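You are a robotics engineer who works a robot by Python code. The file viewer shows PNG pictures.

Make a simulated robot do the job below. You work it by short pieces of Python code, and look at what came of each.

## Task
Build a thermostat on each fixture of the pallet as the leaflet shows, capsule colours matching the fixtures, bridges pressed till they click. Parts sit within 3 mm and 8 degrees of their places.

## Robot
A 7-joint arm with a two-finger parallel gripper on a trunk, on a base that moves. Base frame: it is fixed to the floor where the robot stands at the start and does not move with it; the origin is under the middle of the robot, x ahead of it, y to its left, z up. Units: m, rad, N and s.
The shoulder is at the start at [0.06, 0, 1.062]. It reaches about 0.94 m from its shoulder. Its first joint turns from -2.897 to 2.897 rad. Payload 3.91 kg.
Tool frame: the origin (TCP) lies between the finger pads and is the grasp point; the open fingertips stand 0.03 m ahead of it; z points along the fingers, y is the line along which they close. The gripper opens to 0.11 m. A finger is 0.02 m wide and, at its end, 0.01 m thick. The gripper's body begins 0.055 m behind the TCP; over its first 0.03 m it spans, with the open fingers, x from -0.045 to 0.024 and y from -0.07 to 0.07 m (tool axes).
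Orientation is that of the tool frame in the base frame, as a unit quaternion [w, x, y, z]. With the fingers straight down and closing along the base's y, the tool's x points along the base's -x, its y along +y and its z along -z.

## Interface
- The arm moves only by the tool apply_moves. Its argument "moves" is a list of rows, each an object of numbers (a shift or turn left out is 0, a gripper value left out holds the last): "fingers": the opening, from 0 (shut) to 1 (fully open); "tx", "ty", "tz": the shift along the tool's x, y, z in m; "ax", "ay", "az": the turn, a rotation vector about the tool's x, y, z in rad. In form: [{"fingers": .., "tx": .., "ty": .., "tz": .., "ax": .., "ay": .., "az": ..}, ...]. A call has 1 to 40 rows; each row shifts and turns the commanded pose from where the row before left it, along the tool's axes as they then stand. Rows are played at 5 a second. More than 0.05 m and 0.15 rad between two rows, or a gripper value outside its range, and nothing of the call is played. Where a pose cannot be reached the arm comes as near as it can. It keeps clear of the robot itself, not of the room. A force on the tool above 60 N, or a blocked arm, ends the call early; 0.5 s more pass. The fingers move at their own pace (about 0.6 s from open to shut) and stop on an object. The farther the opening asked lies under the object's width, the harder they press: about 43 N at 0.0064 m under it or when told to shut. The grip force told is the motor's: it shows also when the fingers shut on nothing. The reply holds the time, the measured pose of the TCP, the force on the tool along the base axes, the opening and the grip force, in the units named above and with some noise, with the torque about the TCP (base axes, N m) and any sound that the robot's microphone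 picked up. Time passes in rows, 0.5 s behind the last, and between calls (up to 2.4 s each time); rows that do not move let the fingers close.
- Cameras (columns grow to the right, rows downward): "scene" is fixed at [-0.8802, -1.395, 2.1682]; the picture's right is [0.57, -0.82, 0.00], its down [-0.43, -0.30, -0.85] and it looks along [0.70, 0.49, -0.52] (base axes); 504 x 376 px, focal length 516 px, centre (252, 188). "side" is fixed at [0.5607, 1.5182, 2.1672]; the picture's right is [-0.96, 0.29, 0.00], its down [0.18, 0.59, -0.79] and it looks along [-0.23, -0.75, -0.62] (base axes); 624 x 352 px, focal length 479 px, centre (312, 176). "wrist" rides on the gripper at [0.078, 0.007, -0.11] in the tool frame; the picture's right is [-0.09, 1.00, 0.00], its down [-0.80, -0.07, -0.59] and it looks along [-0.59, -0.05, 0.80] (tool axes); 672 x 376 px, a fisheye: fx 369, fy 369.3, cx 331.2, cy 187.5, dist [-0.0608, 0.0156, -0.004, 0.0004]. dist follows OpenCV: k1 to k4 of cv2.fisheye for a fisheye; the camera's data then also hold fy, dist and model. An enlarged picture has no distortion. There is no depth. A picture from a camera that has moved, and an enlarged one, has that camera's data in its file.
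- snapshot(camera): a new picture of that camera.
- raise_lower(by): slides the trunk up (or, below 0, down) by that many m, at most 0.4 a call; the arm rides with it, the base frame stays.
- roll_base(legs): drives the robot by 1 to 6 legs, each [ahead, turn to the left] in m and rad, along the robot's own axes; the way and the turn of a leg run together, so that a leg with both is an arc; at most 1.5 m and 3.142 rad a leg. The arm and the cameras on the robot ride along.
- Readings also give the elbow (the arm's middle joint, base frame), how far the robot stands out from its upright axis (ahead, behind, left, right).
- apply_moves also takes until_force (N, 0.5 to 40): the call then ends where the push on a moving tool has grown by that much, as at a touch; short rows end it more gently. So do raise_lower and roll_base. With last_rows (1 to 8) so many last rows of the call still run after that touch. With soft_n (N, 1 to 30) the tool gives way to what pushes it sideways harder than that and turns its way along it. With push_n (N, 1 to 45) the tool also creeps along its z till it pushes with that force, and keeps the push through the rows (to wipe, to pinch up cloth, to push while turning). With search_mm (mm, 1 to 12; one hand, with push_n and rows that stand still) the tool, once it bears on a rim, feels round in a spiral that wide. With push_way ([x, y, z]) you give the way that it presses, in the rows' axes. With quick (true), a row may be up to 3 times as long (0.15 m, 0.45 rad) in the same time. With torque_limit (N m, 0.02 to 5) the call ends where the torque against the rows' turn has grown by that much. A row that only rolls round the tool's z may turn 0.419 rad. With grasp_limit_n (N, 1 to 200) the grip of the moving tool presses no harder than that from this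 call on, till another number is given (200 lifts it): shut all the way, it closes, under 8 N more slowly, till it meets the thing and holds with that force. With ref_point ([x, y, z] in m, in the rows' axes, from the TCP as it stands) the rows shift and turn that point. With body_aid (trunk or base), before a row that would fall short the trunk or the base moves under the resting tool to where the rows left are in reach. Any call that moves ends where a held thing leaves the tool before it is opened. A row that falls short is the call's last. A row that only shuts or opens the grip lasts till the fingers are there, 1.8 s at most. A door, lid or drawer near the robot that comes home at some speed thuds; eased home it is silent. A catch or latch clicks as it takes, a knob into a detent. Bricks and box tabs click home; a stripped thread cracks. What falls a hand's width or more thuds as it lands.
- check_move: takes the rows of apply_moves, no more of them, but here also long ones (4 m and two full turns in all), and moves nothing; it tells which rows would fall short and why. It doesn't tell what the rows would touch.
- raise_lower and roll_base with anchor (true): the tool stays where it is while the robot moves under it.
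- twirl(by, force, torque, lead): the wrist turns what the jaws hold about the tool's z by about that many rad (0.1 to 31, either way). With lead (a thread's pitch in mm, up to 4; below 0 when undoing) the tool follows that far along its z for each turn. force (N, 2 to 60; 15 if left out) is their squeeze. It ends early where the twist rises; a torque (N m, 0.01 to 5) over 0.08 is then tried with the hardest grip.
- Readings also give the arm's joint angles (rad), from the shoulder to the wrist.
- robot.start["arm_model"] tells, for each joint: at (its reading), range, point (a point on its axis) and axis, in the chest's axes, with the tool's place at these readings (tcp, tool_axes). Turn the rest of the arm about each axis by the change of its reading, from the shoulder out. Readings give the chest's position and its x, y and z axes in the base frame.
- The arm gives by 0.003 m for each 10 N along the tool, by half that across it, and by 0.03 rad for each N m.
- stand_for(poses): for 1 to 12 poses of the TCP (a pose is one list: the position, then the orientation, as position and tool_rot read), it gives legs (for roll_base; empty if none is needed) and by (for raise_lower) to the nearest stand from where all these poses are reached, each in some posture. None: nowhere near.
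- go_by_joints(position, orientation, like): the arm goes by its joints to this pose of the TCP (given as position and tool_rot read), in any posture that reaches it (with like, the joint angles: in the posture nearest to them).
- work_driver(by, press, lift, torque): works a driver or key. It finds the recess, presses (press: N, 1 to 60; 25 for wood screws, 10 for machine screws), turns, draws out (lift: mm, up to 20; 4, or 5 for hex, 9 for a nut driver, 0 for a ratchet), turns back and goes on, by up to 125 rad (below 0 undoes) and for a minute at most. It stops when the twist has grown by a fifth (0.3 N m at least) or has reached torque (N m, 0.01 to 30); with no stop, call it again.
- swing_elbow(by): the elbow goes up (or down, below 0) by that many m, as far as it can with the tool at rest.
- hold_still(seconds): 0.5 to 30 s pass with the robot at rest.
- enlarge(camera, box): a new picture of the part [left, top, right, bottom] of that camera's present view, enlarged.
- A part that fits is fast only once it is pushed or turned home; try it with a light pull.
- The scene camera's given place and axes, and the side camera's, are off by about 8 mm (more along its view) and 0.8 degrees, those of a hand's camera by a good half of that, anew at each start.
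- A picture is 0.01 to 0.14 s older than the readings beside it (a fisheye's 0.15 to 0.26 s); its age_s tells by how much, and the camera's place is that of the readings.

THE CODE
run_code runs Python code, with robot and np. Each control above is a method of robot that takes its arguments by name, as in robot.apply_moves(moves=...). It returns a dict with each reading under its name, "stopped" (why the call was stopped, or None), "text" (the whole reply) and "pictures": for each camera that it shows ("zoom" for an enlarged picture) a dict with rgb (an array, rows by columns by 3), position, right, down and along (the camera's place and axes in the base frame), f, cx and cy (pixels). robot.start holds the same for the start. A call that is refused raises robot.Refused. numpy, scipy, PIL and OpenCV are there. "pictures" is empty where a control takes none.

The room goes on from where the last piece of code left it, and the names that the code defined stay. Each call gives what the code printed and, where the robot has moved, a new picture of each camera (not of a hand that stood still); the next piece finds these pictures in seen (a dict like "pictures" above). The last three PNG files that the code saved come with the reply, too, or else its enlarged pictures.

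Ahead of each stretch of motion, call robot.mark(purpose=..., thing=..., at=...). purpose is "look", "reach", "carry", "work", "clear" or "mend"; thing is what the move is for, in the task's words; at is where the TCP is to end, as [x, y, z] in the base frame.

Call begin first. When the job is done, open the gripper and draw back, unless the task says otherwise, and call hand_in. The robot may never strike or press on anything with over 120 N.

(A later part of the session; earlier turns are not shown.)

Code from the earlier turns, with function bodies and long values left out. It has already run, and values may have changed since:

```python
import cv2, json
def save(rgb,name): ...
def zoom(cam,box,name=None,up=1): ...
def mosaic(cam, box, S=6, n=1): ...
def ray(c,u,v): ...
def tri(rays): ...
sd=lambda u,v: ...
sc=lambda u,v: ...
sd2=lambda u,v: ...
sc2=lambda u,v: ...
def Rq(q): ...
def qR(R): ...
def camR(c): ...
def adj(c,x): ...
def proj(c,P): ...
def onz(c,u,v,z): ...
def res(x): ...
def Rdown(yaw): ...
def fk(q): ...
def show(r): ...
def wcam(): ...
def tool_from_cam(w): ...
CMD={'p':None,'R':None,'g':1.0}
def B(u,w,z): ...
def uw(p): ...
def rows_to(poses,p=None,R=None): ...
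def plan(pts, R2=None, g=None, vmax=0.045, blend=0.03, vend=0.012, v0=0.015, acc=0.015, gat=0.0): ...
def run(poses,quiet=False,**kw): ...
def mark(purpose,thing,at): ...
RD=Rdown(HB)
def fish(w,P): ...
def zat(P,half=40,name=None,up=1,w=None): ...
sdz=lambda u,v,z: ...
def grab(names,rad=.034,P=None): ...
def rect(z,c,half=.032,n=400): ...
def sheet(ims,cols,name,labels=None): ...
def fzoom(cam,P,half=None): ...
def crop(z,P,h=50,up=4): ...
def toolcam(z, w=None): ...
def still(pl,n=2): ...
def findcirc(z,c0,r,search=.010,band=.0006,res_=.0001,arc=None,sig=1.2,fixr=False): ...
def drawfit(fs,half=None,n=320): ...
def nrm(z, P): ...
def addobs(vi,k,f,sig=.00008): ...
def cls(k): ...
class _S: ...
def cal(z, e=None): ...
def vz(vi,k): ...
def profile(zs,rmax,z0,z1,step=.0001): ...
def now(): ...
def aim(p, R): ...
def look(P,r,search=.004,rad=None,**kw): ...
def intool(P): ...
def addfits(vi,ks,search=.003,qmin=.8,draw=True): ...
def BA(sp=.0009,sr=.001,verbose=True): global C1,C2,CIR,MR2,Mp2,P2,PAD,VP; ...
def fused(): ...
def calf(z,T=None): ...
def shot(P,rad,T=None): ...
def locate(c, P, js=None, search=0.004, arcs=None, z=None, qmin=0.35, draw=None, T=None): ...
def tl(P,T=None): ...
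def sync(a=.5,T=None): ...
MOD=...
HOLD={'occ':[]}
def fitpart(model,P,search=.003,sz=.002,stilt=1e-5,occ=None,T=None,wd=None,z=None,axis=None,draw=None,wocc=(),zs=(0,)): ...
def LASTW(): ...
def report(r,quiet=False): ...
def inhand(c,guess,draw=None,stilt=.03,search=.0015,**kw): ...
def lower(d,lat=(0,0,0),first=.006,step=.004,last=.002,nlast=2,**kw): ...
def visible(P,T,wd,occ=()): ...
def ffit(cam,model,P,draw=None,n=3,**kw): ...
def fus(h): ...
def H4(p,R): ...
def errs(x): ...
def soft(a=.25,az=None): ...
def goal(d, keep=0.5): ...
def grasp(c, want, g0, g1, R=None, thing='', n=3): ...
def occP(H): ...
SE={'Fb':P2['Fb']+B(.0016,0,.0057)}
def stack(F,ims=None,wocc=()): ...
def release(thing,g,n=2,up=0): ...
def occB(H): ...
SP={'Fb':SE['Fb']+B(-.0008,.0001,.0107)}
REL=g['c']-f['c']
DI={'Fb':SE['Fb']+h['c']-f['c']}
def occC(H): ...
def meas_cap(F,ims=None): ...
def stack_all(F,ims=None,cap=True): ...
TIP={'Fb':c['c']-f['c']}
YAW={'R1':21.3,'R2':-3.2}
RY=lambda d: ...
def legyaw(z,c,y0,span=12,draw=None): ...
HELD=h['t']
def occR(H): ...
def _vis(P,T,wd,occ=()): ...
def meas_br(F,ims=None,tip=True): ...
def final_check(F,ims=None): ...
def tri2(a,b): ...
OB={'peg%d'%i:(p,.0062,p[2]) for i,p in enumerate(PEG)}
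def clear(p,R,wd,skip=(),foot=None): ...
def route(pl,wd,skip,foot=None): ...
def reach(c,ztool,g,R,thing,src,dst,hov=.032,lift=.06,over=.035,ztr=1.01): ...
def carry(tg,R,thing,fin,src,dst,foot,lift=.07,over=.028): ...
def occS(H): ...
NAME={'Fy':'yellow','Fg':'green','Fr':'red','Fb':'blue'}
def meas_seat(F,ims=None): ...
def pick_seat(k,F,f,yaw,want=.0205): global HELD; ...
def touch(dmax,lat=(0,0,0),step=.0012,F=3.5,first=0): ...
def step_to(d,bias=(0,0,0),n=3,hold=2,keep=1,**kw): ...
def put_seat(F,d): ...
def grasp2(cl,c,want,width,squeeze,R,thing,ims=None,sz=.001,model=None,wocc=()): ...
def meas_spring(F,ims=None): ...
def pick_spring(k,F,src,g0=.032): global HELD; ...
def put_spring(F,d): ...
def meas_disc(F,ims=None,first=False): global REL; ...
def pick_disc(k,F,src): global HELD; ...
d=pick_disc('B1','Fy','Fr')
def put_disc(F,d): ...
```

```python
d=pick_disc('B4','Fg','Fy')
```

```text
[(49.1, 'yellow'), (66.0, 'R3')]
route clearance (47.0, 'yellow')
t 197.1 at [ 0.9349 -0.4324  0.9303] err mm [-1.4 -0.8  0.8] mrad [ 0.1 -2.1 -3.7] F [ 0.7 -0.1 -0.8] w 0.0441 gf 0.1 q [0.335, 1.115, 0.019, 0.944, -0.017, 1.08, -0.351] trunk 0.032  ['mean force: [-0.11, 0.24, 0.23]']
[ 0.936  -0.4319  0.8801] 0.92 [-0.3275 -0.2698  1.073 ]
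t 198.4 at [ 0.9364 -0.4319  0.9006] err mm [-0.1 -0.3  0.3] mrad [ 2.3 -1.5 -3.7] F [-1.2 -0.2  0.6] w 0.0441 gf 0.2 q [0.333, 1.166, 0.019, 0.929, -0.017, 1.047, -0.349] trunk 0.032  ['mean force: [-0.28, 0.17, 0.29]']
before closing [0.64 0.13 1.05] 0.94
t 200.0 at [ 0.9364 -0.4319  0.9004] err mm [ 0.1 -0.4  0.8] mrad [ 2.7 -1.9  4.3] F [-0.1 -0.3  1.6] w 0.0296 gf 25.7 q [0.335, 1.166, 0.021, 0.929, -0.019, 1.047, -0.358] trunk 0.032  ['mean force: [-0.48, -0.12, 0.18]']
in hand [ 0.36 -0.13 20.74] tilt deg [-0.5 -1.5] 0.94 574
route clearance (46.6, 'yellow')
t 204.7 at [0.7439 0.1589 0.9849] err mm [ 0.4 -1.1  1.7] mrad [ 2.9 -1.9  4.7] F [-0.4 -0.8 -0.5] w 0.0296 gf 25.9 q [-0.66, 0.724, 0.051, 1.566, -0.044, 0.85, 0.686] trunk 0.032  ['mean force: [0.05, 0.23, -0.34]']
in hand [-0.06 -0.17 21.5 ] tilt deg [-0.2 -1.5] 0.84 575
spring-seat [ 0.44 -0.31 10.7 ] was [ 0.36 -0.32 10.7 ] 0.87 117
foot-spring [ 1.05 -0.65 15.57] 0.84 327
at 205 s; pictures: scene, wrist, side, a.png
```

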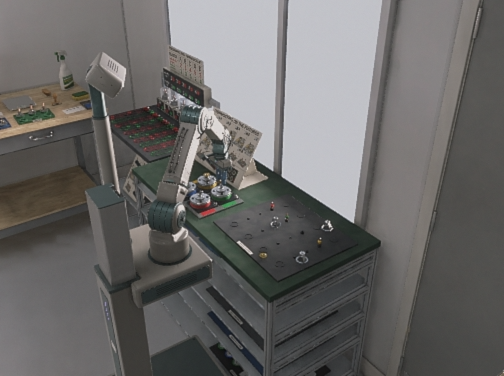

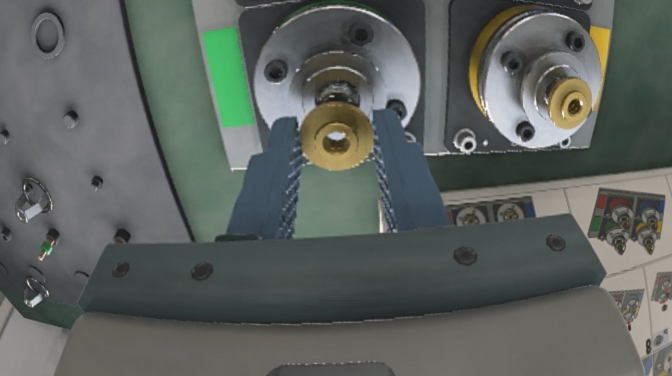

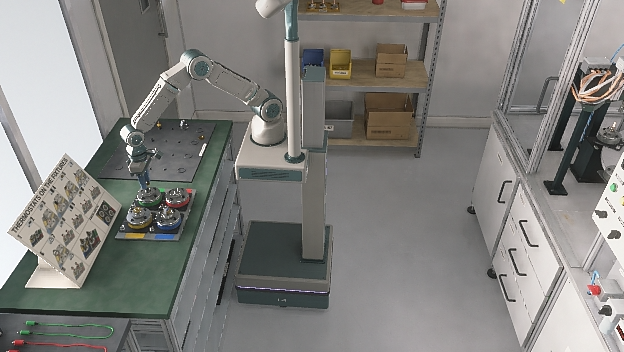

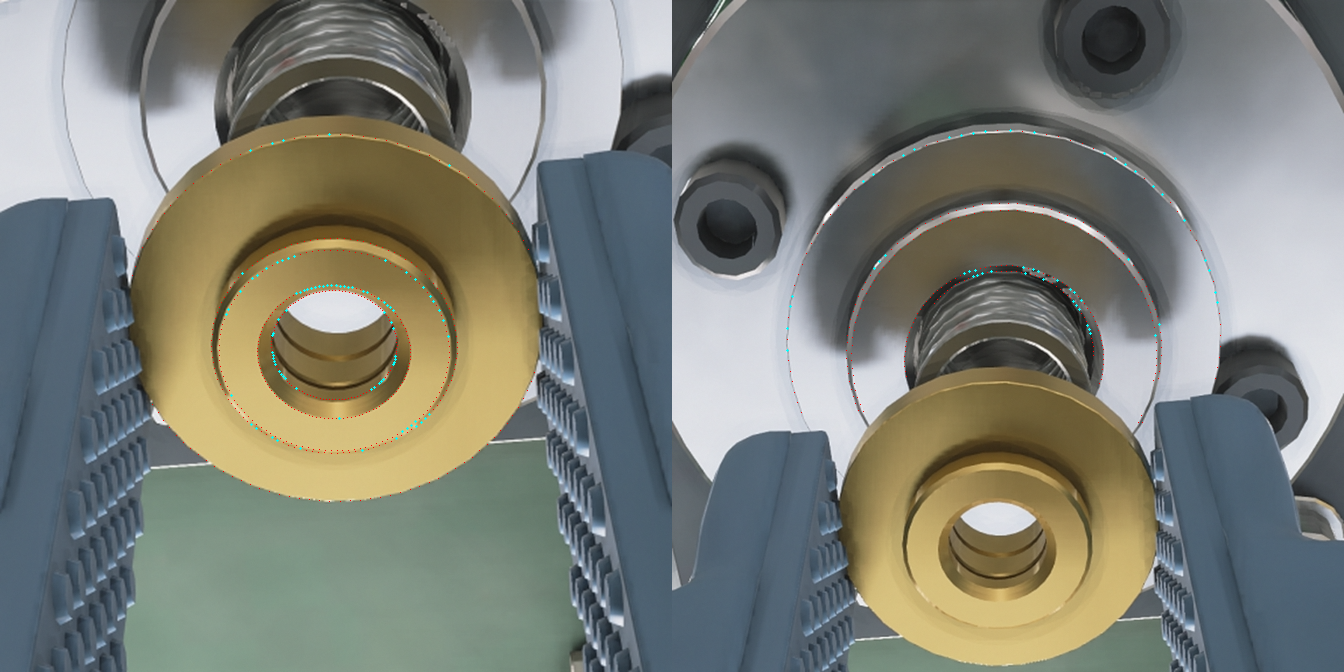

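```python
put_disc('Fg',d)
d=pick_disc('B3','Fr','Fg')
```

```text
t 206.1 at [0.7426 0.1601 0.9716] err mm [-0.3 -0.1  0.6] mrad [ 1.5 -1.   3.7] F [ 0.6  0.5 -0.7] w 0.0296 gf 25.3 q [-0.665, 0.745, 0.049, 1.574, -0.044, 0.822, 0.691] trunk 0.032  ['mean force: [0.49, -0.07, -0.09]']
in hand [-0.03 -0.17 21.43] tilt deg [-0.3 -1.6] 0.82 575
foot-spring [-0.76  1.29  2.95] 0.85 248
t 208.0 at [0.7432 0.1597 0.9623] err mm [0.1 0.2 4. ] mrad [ 1.7 -1.8  3.9] F [ 0.3 -0.9  0.8] w 0.0296 gf 25.9 q [-0.663, 0.761, 0.049, 1.574, -0.045, 0.805, 0.689] trunk 0.032 stopped in row 7: the force on the tool changed by as much as was asked; the commanded pose now lies on the row's line, as far along as the tool got ["stopped in row 7: the force on the tool changed by as much as was asked; the commanded pose now lies on the row's line, as far along as the tool got"]
in hand [ 0.01 -0.17 21.39] tilt deg [-0.1 -1.5] 0.82 575
foot-spring [-0.16  0.29 -6.36] 0.9 153
seat [0.7431 0.1596 0.923 ] 0.88 211 seat-fixture [ 1.13 -0.11  5.27] 0.96
disc-seat [ 0.08 -0.02 18.16] [0. 0.] 0.88
[(85.3, 'G3'), (92.8, 'G4')]
route clearance (70.5, 'Fr')
t 212.9 at [ 0.6405 -0.3117  0.9294] err mm [ 0.5 -0.7 -0.1] mrad [ 1.7 -1.8  5.1] F [ 0.4  0.1 -0.4] w 0.0438 gf 0.1 q [0.281, 0.489, -0.028, 2.304, 0.044, 0.349, -0.387] trunk 0.032  ['mean force: [0.11, -0.06, 0.03]']
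[ 0.6394 -0.3109  0.8789] 0.93 [-0.6153  0.094  -0.1062]
t 214.2 at [ 0.6386 -0.3103  0.9002] err mm [-0.5  0.3  0.8] mrad [ 1.8 -2.   5. ] F [ 0.   0.2 -0.3] w 0.0438 gf 0.2 q [0.286, 0.567, -0.019, 2.307, 0.049, 0.267, -0.389] trunk 0.032  ['mean force: [0.06, -0.08, -0.59]']
before closing [-0.99 -0.73 -0.08] 0.91
t 215.6 at [ 0.6384 -0.3115  0.8994] err mm [-1.1 -0.3 -0.1] mrad [ 1.8 -1.7  4. ] F [ 0.5  0.1 -0.5] w 0.0285 gf 25.3 q [0.29, 0.569, -0.019, 2.306, 0.047, 0.267, -0.391] trunk 0.032  ['mean force: [0.01, -0.2, -0.23]']
in hand [ 0.09  0.39 19.51] tilt deg [-0.2  3.6] 0.91 568
route clearance (73.8, 'Fg')
t 219.7 at [0.6297 0.1595 0.9822] err mm [2.3 0.6 0.1] mrad [ 2.1 -2.1  3.1] F [ 0.2 -0.6 -0.3] w 0.0285 gf 25.5 q [-0.752, 0.56, 0.112, 1.902, -0.094, 0.681, 0.881] trunk 0.032  ['mean force: [-0.17, 0.21, -0.2]']
in hand [-0.27  0.37 20.09] tilt deg [0.2 3.9] 0.83 568
spring-seat [-0.5  -0.36 10.7 ] was [-0.81 -0.31 10.7 ] 0.82 146
foot-spring [ 2.77  0.14 14.38] 0.85 280
at 220 s; pictures: scene, wrist, side, a.png
```

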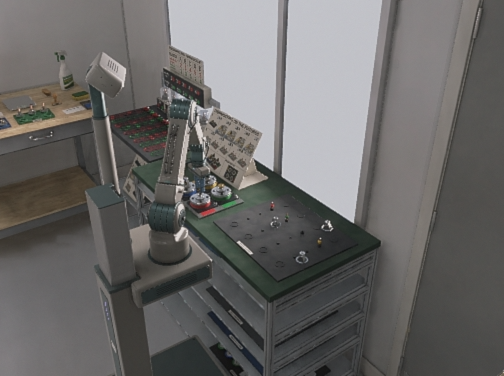

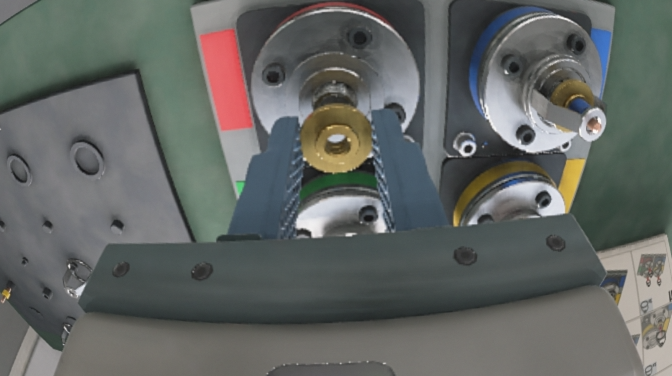

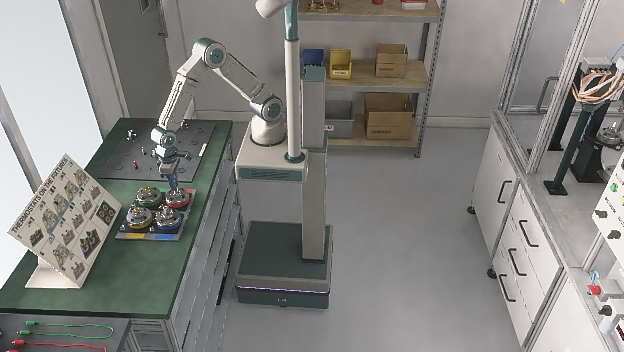

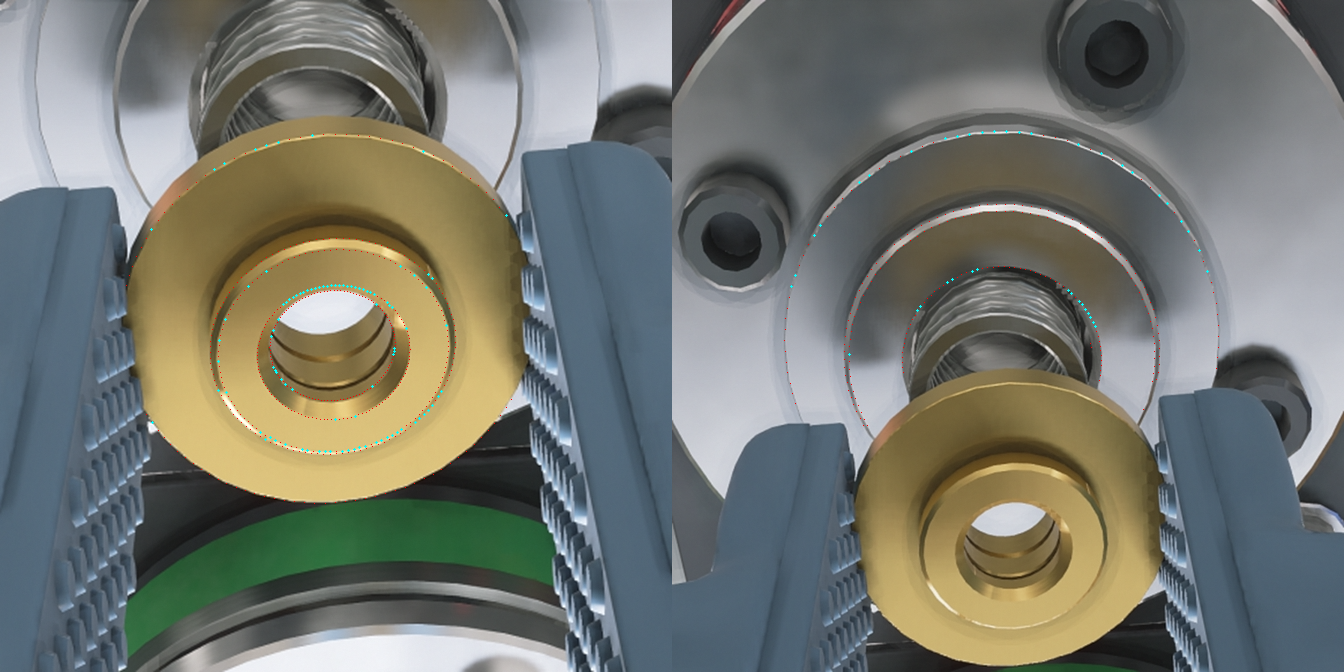

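```python
put_disc('Fr',d)
```

```text
t 221.1 at [0.6261 0.1601 0.9717] err mm [0.2 1.2 1. ] mrad [ 1.8 -2.   3.5] F [-0.2  0.  -0.4] w 0.0285 gf 24.7 q [-0.759, 0.576, 0.11, 1.913, -0.098, 0.656, 0.89] trunk 0.032  ['mean force: [-0.01, -0.21, -0.35]']
in hand [-0.21  0.39 19.95] tilt deg [0. 4.] 0.83 568
foot-spring [-0.39  0.73  4.69] 0.87 194
t 223.2 at [0.6264 0.1604 0.9606] err mm [-0.3  1.7  4.4] mrad [ 1.5 -1.1  4.8] F [-0.   0.4  0.6] w 0.0285 gf 24.3 q [-0.763, 0.597, 0.106, 1.915, -0.101, 0.632, 0.892] trunk 0.032 stopped in row 8: the force on the tool changed by as much as was asked; the commanded pose now lies on the row's line, as far along as the tool got ["stopped in row 8: the force on the tool changed by as much as was asked; the commanded pose now lies on the row's line, as far along as the tool got"]
in hand [-0.18  0.38 19.9 ] tilt deg [-0.   4.1] 0.83 568
foot-spring [-0.42  0.99 -6.04] 0.93 135
seat [0.6271 0.1591 0.9229] 0.91 194 seat-fixture [-0.3  -0.69  5.55] 0.97
disc-seat [-1.21  0.41 17.78] [-0.1  0.2] 0.89
at 224 s; pictures: scene, wrist, side, a.png
```

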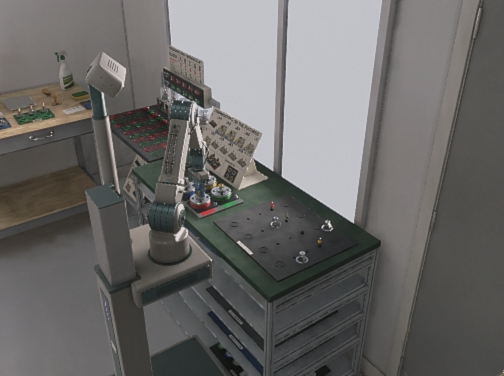

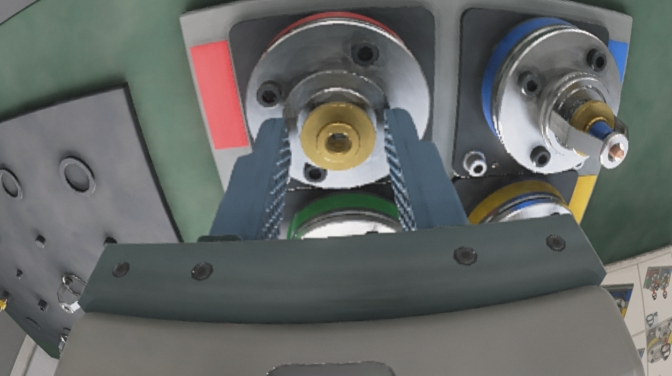

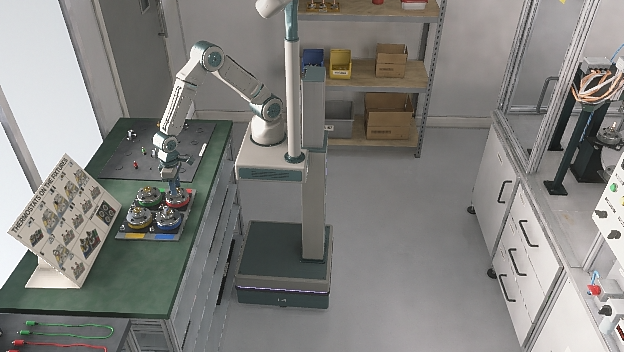

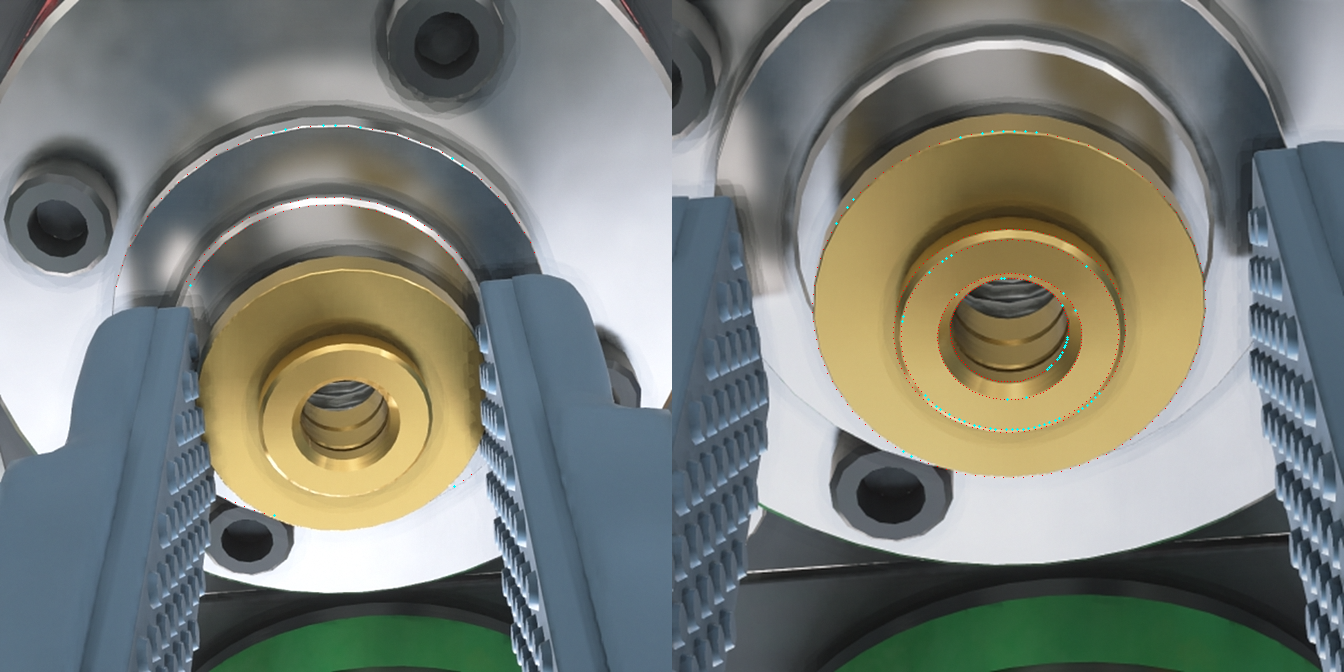

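```python
def pick_cap(k,F,src,peek=()):
    global HELD
    th_='%s capsule'%k; print(clear(P2[k]+[0,0,.0095],RD,.028,[k]))
    r=reach(P2[k],.0095,.028,RD,th_,src,k,hov=.033,ztr=1.015)
    ims=[]
    for b in peek:
        try:
            f=fitpart(MOD['R'],P2[b],sz=.001); y=legyaw(f['z'],f['c'],0,span=45,draw=ims); print(b,uw(f['c']),f['q'],y); YAW[b]=y[0]
        except Exception as e: print(b,'not seen',e)
    f=fitpart(MOD['C'][:5],P2[k],sz=.0003,search=.0025); print(uw(f['c']),f['q'],uw(f['c']-P2[k])*1e3); assert f['q']>.55 and np.linalg.norm(f['c']-P2[k])<.003
    g=grasp2('C',f['c'],np.array([0,0,.0098]),.0136,.0058,RD,th_,None,sz=.0004,model=MOD['C'][:5])
    T=fused(); h=fitpart(MOD['C'][:5],T[0]+T[1]@g,.0015,stilt=.03,occ=[],sz=.0004); HELD=tl(h['c']); print('in hand',HELD*1e3,h['q']); assert h['q']>.55
    HOLD['occ']=occC(HELD); OB[k]=(P2[k],.0085,.878); soft()
    tg=DI[F]+[0,0,.042+.010]-RD@HELD
    r=carry(tg,RD,th_,tg-[0,0,.029],k,F,(.053,.007))
    d=meas_cap(F,ims); sheet(ims,2,'a.png'); return d
d=pick_cap('green','Fg','Fr',['R3'])
```

```text
[(21.3, 'R2'), (49.8, 'peg1')]
route clearance (21.3, 'R2')
t 227.7 at [ 0.8747 -0.1715  0.951 ] err mm [ 0.1 -1.5  0.6] mrad [-4.   1.2  4. ] F [-0.6 -0.   1. ] w 0.0276 gf 0.0 q [-0.031, 0.806, 0.056, 1.522, -0.061, 0.817, 0.072] trunk 0.032  ['mean force: [0.47, -0.02, -0.25]']
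R3 [ 0.9845 -0.3124  0.9028] 0.87 (-25.75, 0.05)
[ 0.8753 -0.1706  0.9083] 0.95 [ 0.7167 -0.6515  0.3817]
t 229.0 at [ 0.8757 -0.1701  0.9189] err mm [ 0.5 -0.   1. ] mrad [-4.1  0.6  4. ] F [-0.  -0.5 -0.1] w 0.0276 gf 0.1 q [-0.035, 0.862, 0.052, 1.518, -0.063, 0.764, 0.075] trunk 0.032  ['mean force: [0.3, 0.18, 0.32]']
before closing [1.01 0.13 1.54] 0.95
t 230.4 at [ 0.8746 -0.1702  0.9188] err mm [-0.2 -0.3  1.9] mrad [-4.2  1.7 -4.2] F [-0.3 -0.  -1.1] w 0.0124 gf 23.8 q [-0.038, 0.862, 0.049, 1.52, -0.061, 0.763, 0.082] trunk 0.032  ['mean force: [0.02, 0.05, 0.23]']
in hand [ 0.4679 -0.5838  9.3745] 0.95
route clearance (21.1, 'R2')
t 233.9 at [0.7426 0.1609 1.0021] err mm [-0.9  0.4 -0.2] mrad [5.8 2.7 4.4] F [-0.2  0.9 -0.7] w 0.0124 gf 23.7 q [-0.635, 0.702, 0.091, 1.555, -0.068, 0.888, 0.707] trunk 0.032  ['mean force: [0.16, -0.15, -0.32]']
in hand [ 0.39 -0.5   9.37] tilt deg [-0.3 -1.5] 0.91 486
foot-disc [-1.01  1.98  9.87] 0.92 376
at 234 s; pictures: scene, wrist, side, a.png
```

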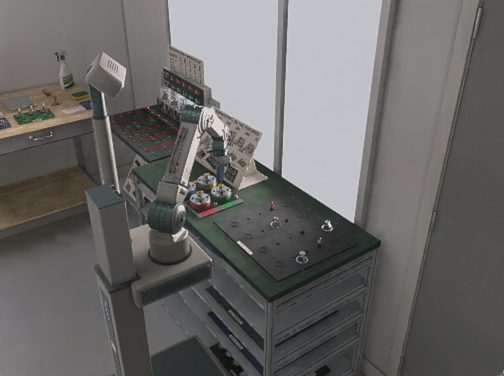

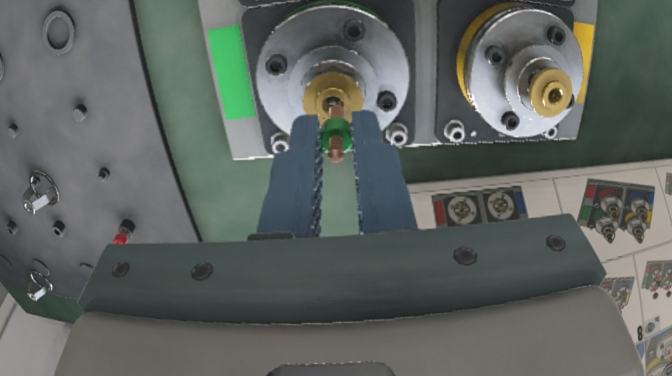

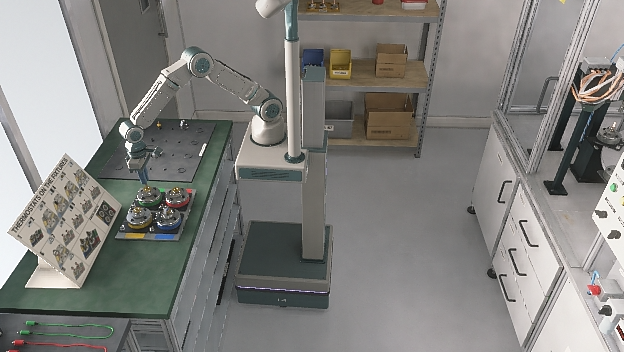

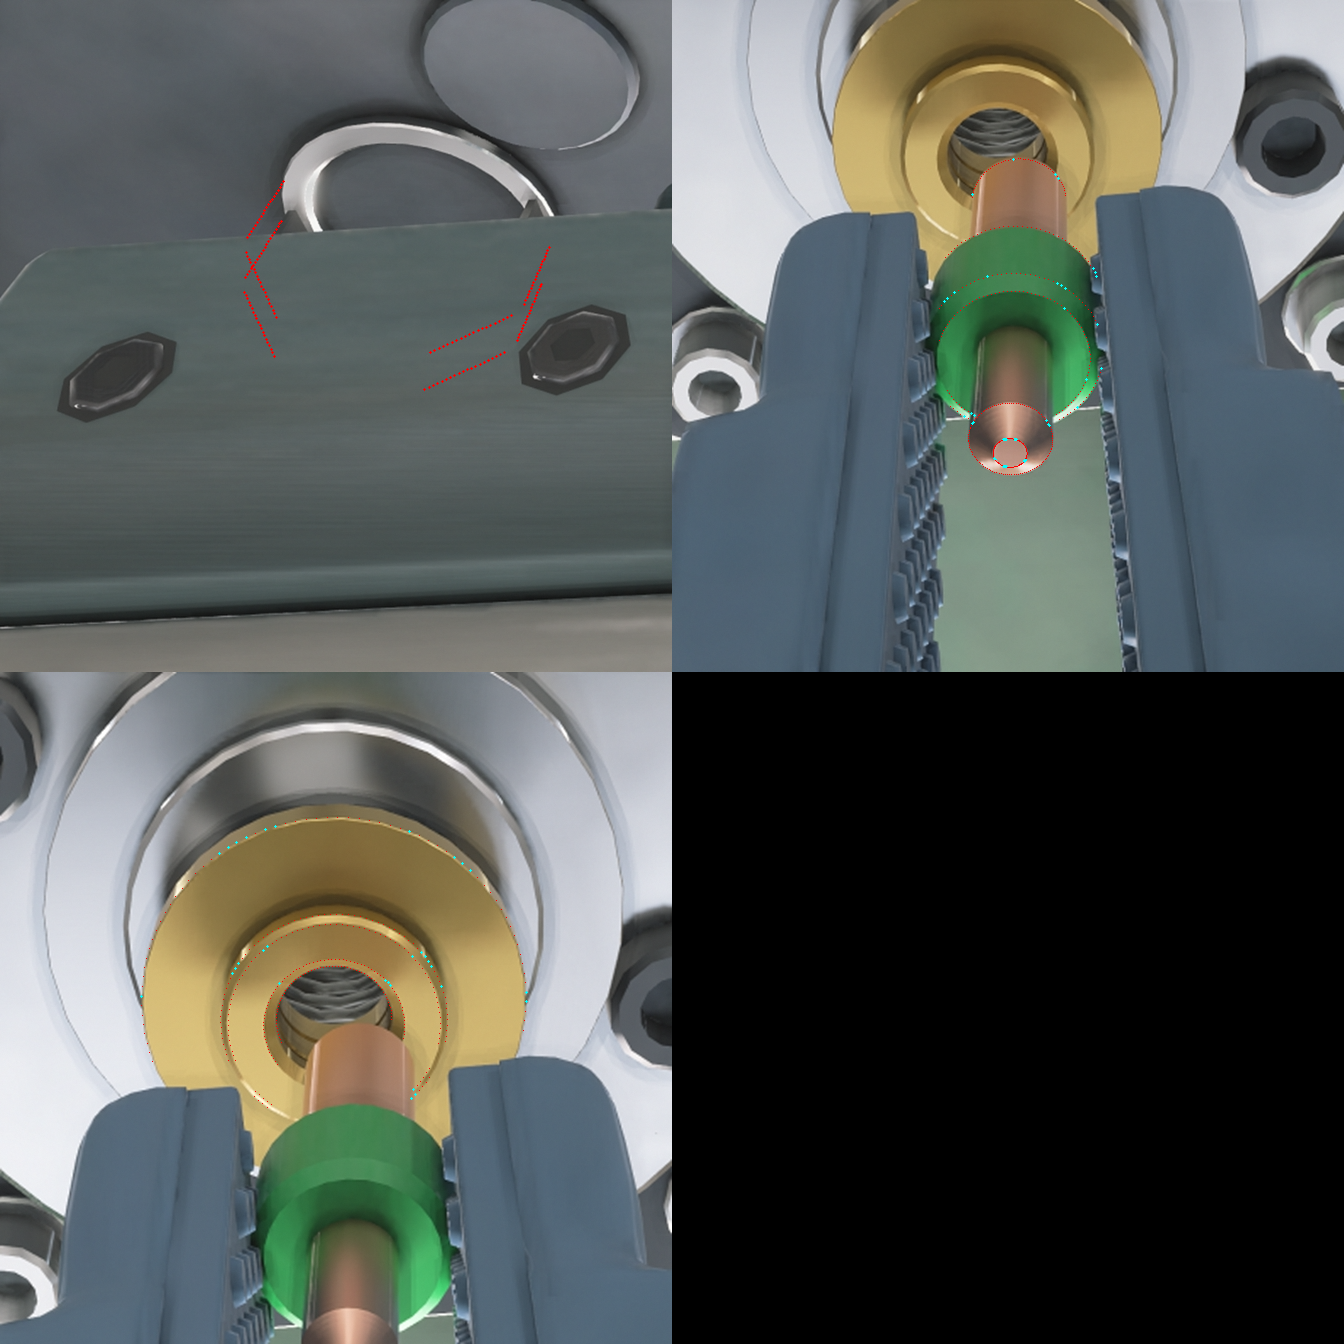

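```python
YAW.pop('R3',None)
AX=[None]
def meas_cap(F,ims=None):
    h=inhand('C',HELD,ims,sz=.0003); g=fitpart(MOD['B'],DI[F],draw=ims,zs=(-.001,0,.001),sz=.001); d=h['c']-h['ax']*.042-g['c']; AX[0]=h['ax']; print('foot-disc',np.round(uw(d)*1e3,2),g['q'],g['n']); return d
def put_cap(F,d):
    soft(); r=step_to(-d*[.8,.8,1]+[0,0,.0025],n=3,until_force=4,keep=.85); assert not r['stopped']
    ims=[]; d=meas_cap(F,ims); assert np.hypot(*d[:2])<.0016
    p0=CMD['p']+np.r_[-d[:2]*.65,0]; R=CMD['R']; c_=np.r_[(SE[F]-DI[F])[:2]*.7,0]
    r=run([(p0+c_*k-[0,0,d[2]]-AX[0]*a,R,None) for a,k in((-.0005,0),(.002,0),(.0055,0),(.0095,.3),(.0135,.7),(.0165,1),(.018,1),(.0192,1),(.0204,1),(.0216,1),(.0228,1))],until_force=3.5)
    CMD['p'][2]=fused()[0][2]-.0012
    d=meas_cap(F,ims); assert d[2]<-.0175
    r=release('%s capsule'%NAME[F],.024)
    f,g,c=stack_all(F,ims); TIP[F]=c['c']-f['c']; SE[F]=(SE[F]+f['c'])/2; OB[F]=(P2[F],.025,.963); sheet(ims[-2:],2,'a.png'); soft(.25,.4)
put_cap('Fg',d)
```

```text
t 235.1 at [0.7442 0.1589 0.995 ] err mm [ 0.2 -0.1  0.1] mrad [3.7 2.8 2.8] F [0.4 0.4 0. ] w 0.0124 gf 24.0 q [-0.632, 0.712, 0.089, 1.559, -0.068, 0.874, 0.705] trunk 0.032  ['mean force: [-0.19, -0.05, -0.35]']
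in hand [ 0.39 -0.5   9.38] tilt deg [-0.3 -1.5] 0.91 484
foot-disc [0.39 0.4  3.36] 0.86 339
t 237.9 at [0.7443 0.16   0.9716] err mm [0.9 0.5 2.8] mrad [4.3 1.5 2.2] F [-0.8 -1.3  1.8] w 0.0124 gf 23.5 q [-0.635, 0.749, 0.086, 1.567, -0.072, 0.827, 0.709] trunk 0.032 stopped in row 11: the force on the tool changed by as much as was asked; the commanded pose now lies on the row's line, as far along as the tool got ["stopped in row 11: the force on the tool changed by as much as was asked; the commanded pose now lies on the row's line, as far along as the tool got"]
in hand [ 0.47 -0.46  9.32] tilt deg [ 0.1 -1.4] 0.8 485
foot-disc [ -0.32   1.   -19.35] 0.94 101
seat [0.7438 0.1599 0.9229] 0.92 173 seat-fixture [ 1.27 -0.08  4.83] 0.93
disc-seat [ 0.12 -0.14 17.95] 0.82 tip-seat [ 0.01  0.17 39.37] tilt [-0.2 -0. ] 0.95
at 239 s; pictures: scene, wrist, side, a.png
```

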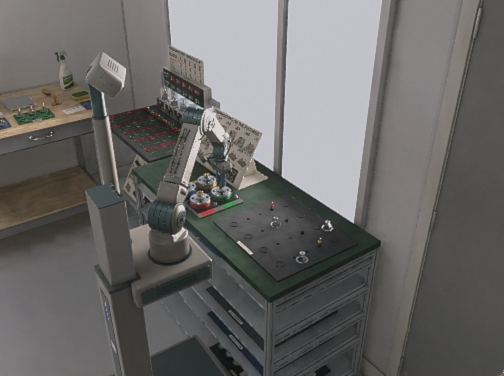

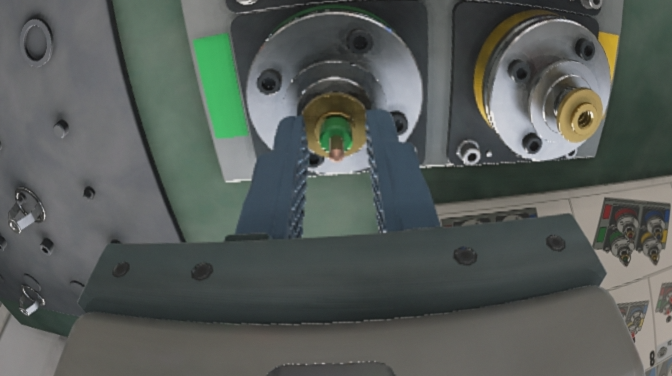

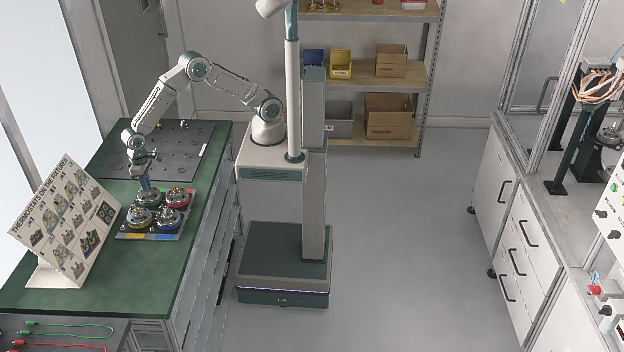

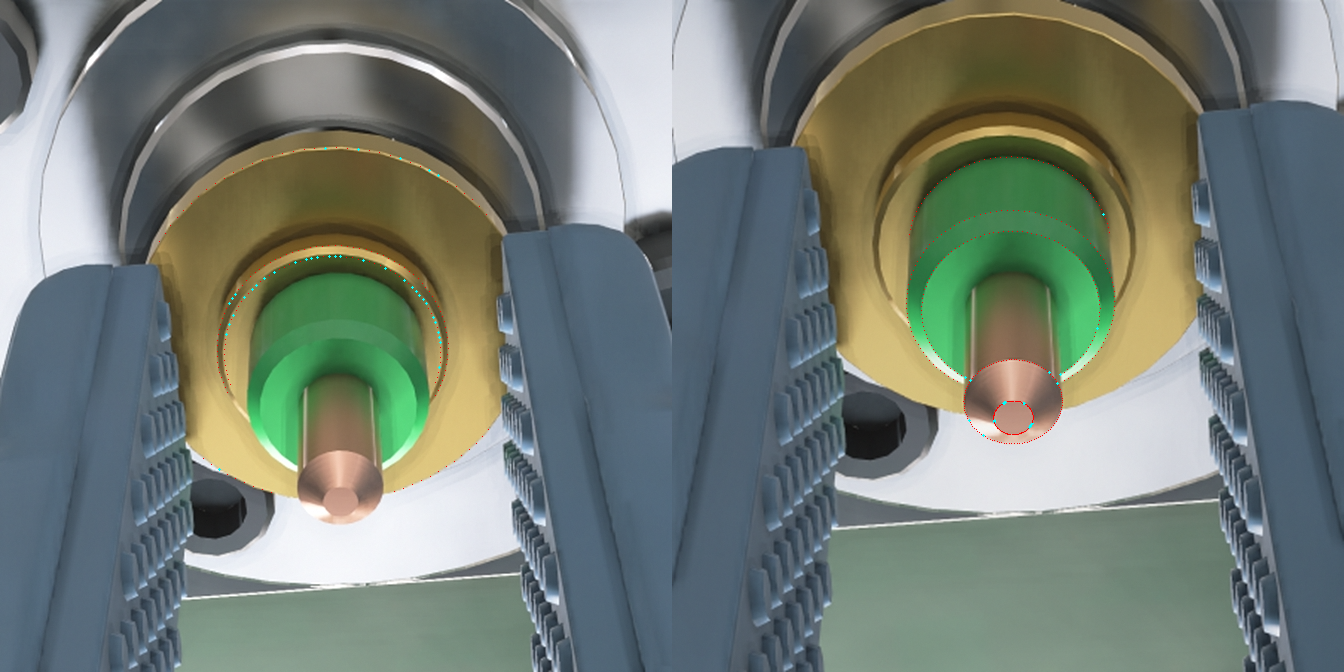

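```python
d=pick_cap('yellow','Fy','Fg')
```

```text
[(50.5, 'peg3'), (82.1, 'R4')]
route clearance (50.5, 'peg3')
t 243.0 at [ 0.8695 -0.3903  0.953 ] err mm [-0.3 -0.5  2.6] mrad [-5.2  1.  -4.4] F [-0.7 -0.1  0.1] w 0.0284 gf 0.1 q [0.314, 0.867, 0.026, 1.388, -0.033, 0.887, -0.307] trunk 0.032  ['mean force: [-0.1, -0.26, 0.05]']
[ 0.8698 -0.3905  0.9081] 0.93 [ 0.0219 -0.7789  0.1479]
t 244.3 at [ 0.8696 -0.3914  0.9177] err mm [-0.3 -1.1  0.8] mrad [-6.2  0.2 -3.8] F [ 0.4 -0.1  0.4] w 0.0284 gf 0.1 q [0.316, 0.925, 0.024, 1.389, -0.035, 0.827, -0.309] trunk 0.032  ['mean force: [0.04, 0.12, -0.43]']
before closing [-0.46  0.95 -0.65] 0.96
t 245.7 at [ 0.8694 -0.3902  0.918 ] err mm [-0.7 -0.5  0.7] mrad [-5.7  1.8 -4.3] F [ 1.  -0.3  0.8] w 0.012 gf 25.7 q [0.314, 0.923, 0.024, 1.391, -0.035, 0.829, -0.307] trunk 0.032  ['mean force: [0.42, 0.0, 0.17]']
in hand [-0.2328  0.1634  9.4761] 0.91
route clearance (25.6, 'Fg')
t 250.8 at [0.7413 0.287  1.0027] err mm [ 0.1 -0.4  0.1] mrad [4.9 1.8 4. ] F [-0.5  0.2  0.2] w 0.012 gf 25.7 q [-0.803, 0.918, 0.094, 1.127, -0.079, 1.098, 0.857] trunk 0.032  ['mean force: [-0.23, 0.22, 0.02]']
in hand [-0.37  0.14  9.49] tilt deg [-0.5  0.5] 0.88 481
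foot-disc [ 0.14  0.23 10.23] 0.89 396
at 251 s; pictures: scene, wrist, side, a.png
```

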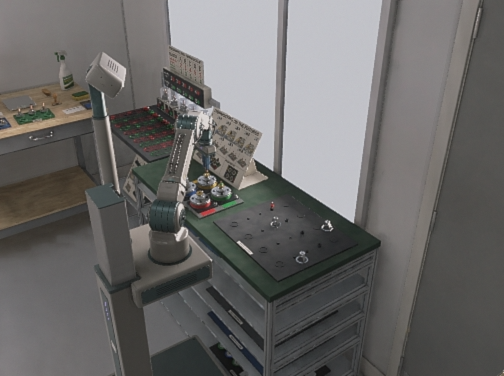

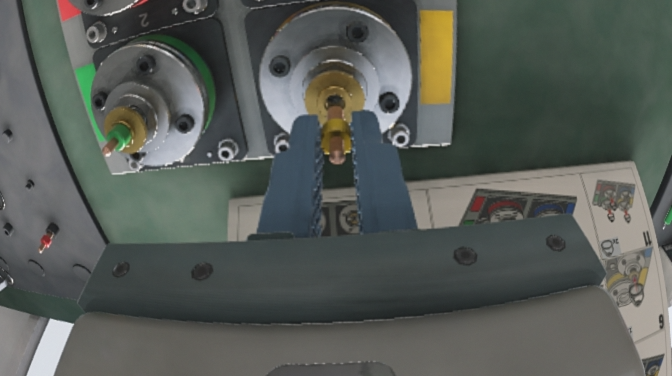

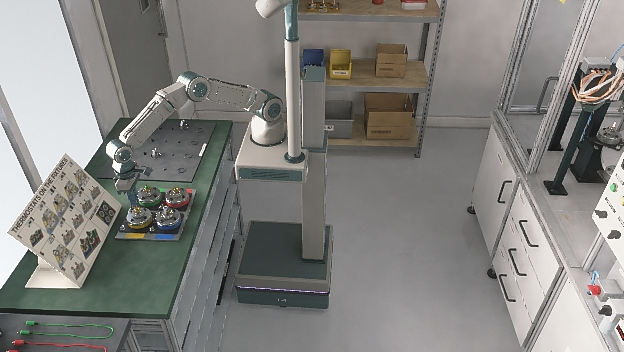

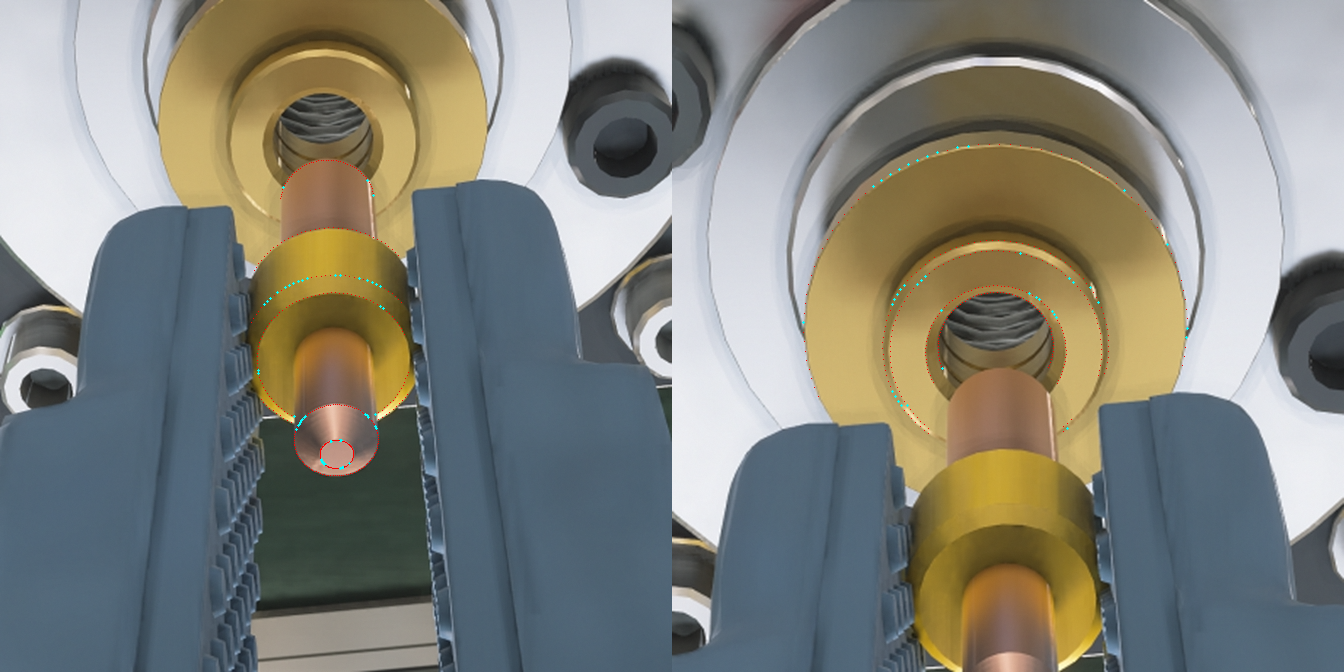

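```python
put_cap('Fy',d)
d=pick_cap('red','Fr','Fy')
```

```text
t 252.0 at [0.7416 0.2878 0.9953] err mm [0.5 0.7 0.4] mrad [4.1 1.9 2.4] F [-0.2  0.   0.1] w 0.012 gf 26.3 q [-0.803, 0.927, 0.094, 1.134, -0.08, 1.082, 0.859] trunk 0.032  ['mean force: [0.08, 0.06, -0.43]']
in hand [-0.38  0.1   9.61] tilt deg [-0.4  0.5] 0.91 481
foot-disc [-0.3   0.45  2.92] 0.87 323
t 255.0 at [0.7424 0.2869 0.9719] err mm [1.1 0.1 2.8] mrad [2.7 1.2 3. ] F [0.  0.5 0.9] w 0.012 gf 26.1 q [-0.803, 0.958, 0.091, 1.143, -0.082, 1.042, 0.857] trunk 0.032 stopped in row 11: the force on the tool changed by as much as was asked; the commanded pose now lies on the row's line, as far along as the tool got ["stopped in row 11: the force on the tool changed by as much as was asked; the commanded pose now lies on the row's line, as far along as the tool got"]
in hand [-0.26  0.1   9.5 ] tilt deg [0.1 0.5] 0.85 480
foot-disc [ -0.45   0.18 -18.73] 0.97 96
seat [0.7423 0.287  0.9222] 0.89 166 seat-fixture [ 0.1  -0.84  5.  ] 0.96
disc-seat [ 0.1  -0.19 17.76] 0.84 tip-seat [ 0.3   0.07 39.41] tilt [-0.1  0. ] 0.91
[(50.1, 'peg0'), (66.4, 'R2')]
route clearance (21.8, 'Fg')
t 259.2 at [ 0.8745 -0.0594  0.953 ] err mm [-2.1  0.3  2.6] mrad [-2.7  2.8 -0.8] F [ 0.3  0.2 -0.2] w 0.0282 gf 0.1 q [-0.215, 0.836, 0.065, 1.454, -0.066, 0.857, 0.267] trunk 0.032  ['mean force: [-0.04, 0.19, -0.06]']
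[ 0.8771 -0.0599  0.9083] 0.97 [ 0.4646 -0.2055  0.4014]
t 260.5 at [ 0.8773 -0.0602  0.9195] err mm [-0.6 -0.2  2.3] mrad [-2.3  1.9 -1.9] F [-0.2 -0.3 -0.1] w 0.0282 gf 0.0 q [-0.215, 0.895, 0.061, 1.445, -0.068, 0.805, 0.267] trunk 0.032  ['mean force: [-0.05, -0.07, -0.12]']
before closing [-0.02 -0.21  1.15] 0.96
t 261.9 at [ 0.8776 -0.0598  0.918 ] err mm [-0.3  0.4  1.5] mrad [-3.8  3.8 -1.8] F [-0.2 -0.2  0.9] w 0.012 gf 26.5 q [-0.216, 0.899, 0.059, 1.443, -0.068, 0.806, 0.267] trunk 0.032  ['mean force: [-0.15, -0.18, -0.03]']
in hand [ 0.1525 -0.1035  9.5239] 0.95
route clearance (34.6, 'Fg')
t 265.4 at [0.6275 0.1597 1.0033] err mm [ 1.  -0.1  0.8] mrad [-3.4  3.9 -2.1] F [-0.6 -1.4  0.6] w 0.012 gf 25.6 q [-0.756, 0.522, 0.11, 1.892, -0.08, 0.737, 0.878] trunk 0.032  ['mean force: [-0.16, 0.02, -0.24]']
in hand [-0.19 -0.11  9.49] tilt deg [-1.2 -0.3] 0.91 478
foot-disc [ 0.15 -0.51 10.92] 0.89 415
at 265 s; pictures: scene, wrist, side, a.png
```

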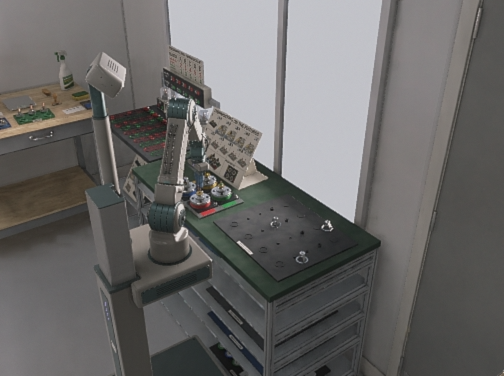

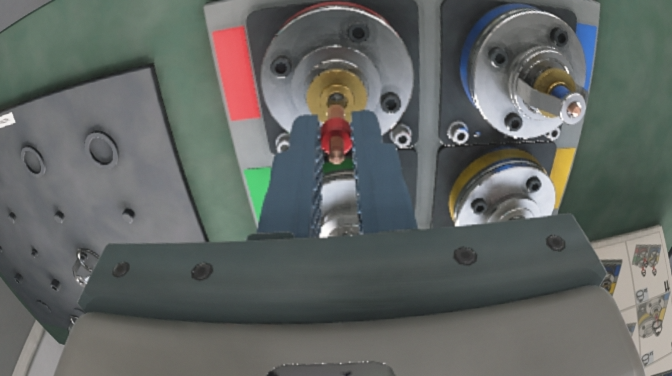

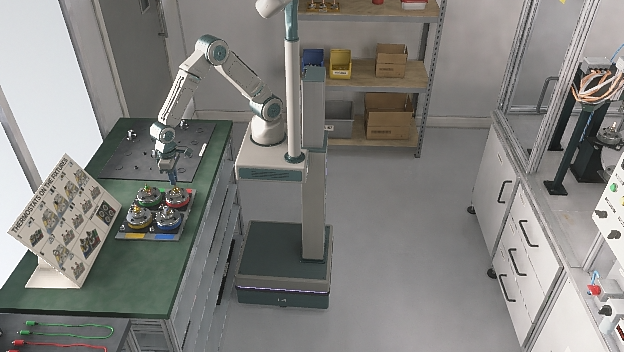

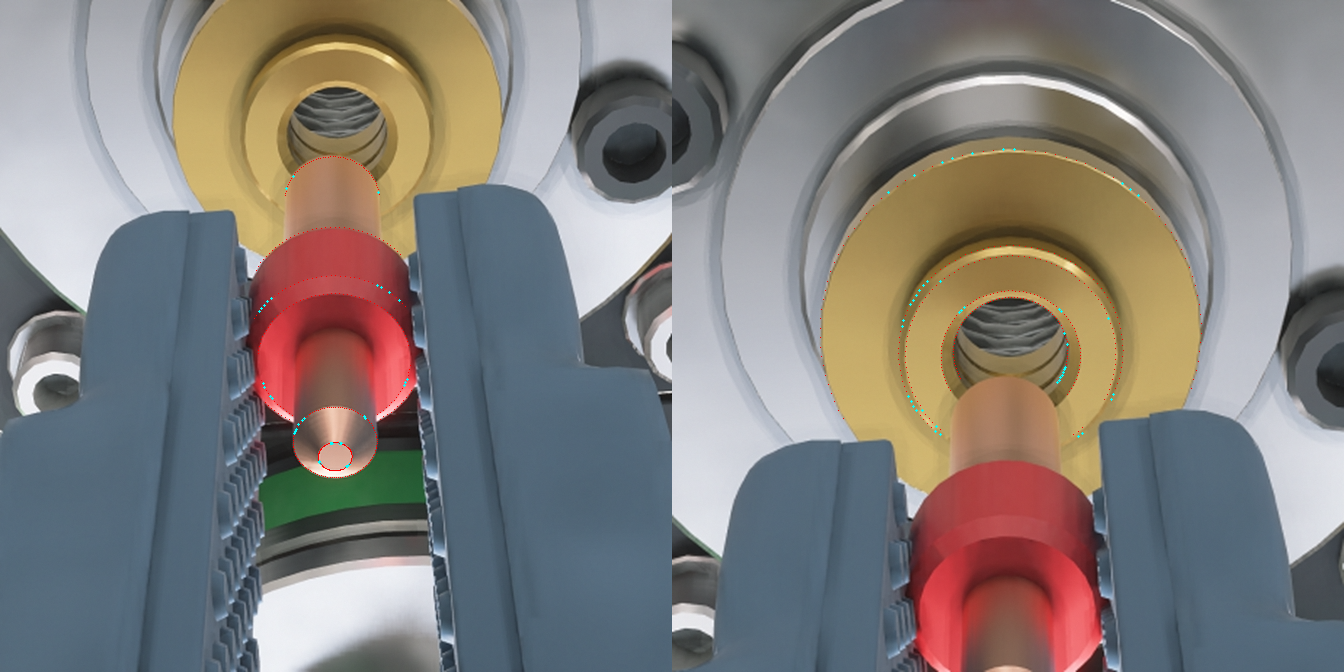

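```python
put_cap('Fr',d)
def fz_up(cam,P,h=56,up=6):
    z=fzoom(cam,P); z['rgb']=np.mean([fzoom(cam,P)['rgb'] for i in range(3)],0).astype(np.uint8); uv=proj(z,P); z2=dict(z); z2['rgb']=cv2.GaussianBlur(crop(z,P,h,up),(0,0),2); z2.update(f=z['f']*up,cx=(z['cx']-uv[0]+h)*up,cy=(z['cy']-uv[1]+h)*up); return z2
ims=[]
for cam in('scene','side'):
    for k in('R2','R3','R4'):
        print(cam,k,legyaw(fz_up(cam,P2[k]-[0,0,.018],44),P2[k],0,span=45,draw=ims))
sheet(ims,3,'b.png')
```

```text
t 266.6 at [0.6269 0.1608 0.9942] err mm [ 0.1  0.6 -0.1] mrad [-3.   2.7 -1.4] F [ 0.6 -0.2 -0.5] w 0.012 gf 26.3 q [-0.761, 0.539, 0.108, 1.895, -0.084, 0.717, 0.883] trunk 0.032  ['mean force: [-0.08, -0.24, -0.19]']
in hand [-0.23 -0.08  9.49] tilt deg [-1.3 -0.2] 0.89 478
foot-disc [-0.63  0.75  3.26] 0.9 307
t 269.4 at [0.6279 0.1592 0.9715] err mm [ 0.5 -0.3  3.3] mrad [-3.5  2.6 -1.7] F [-0.5  0.   1.3] w 0.012 gf 26.1 q [-0.761, 0.581, 0.101, 1.904, -0.089, 0.667, 0.883] trunk 0.032 stopped in row 11: the force on the tool changed by as much as was asked; the commanded pose now lies on the row's line, as far along as the tool got ["stopped in row 11: the force on the tool changed by as much as was asked; the commanded pose now lies on the row's line, as far along as the tool got"]
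in hand [-0.07 -0.12  9.47] tilt deg [-0.5 -0.2] 0.84 478
foot-disc [  0.01  -0.37 -19.  ] 0.99 97
seat [0.6271 0.1592 0.9228] 0.89 172 seat-fixture [-0.16 -0.67  5.08] 0.95
disc-seat [-0.98  0.3  17.7 ] 0.83 tip-seat [-0.19 -0.08 39.13] tilt [-0.2  0.1] 0.96
scene R2 (-6.0, 0.38)
scene R3 (-1.5, 0.48)
scene R4 (-17.75, 0.45)
side R2 (-4.0, 0.4)
side R3 (-0.75, 0.41)
side R4 (-15.75, 0.26)
at 270 s; pictures: scene, wrist, side, a.png, b.png
```

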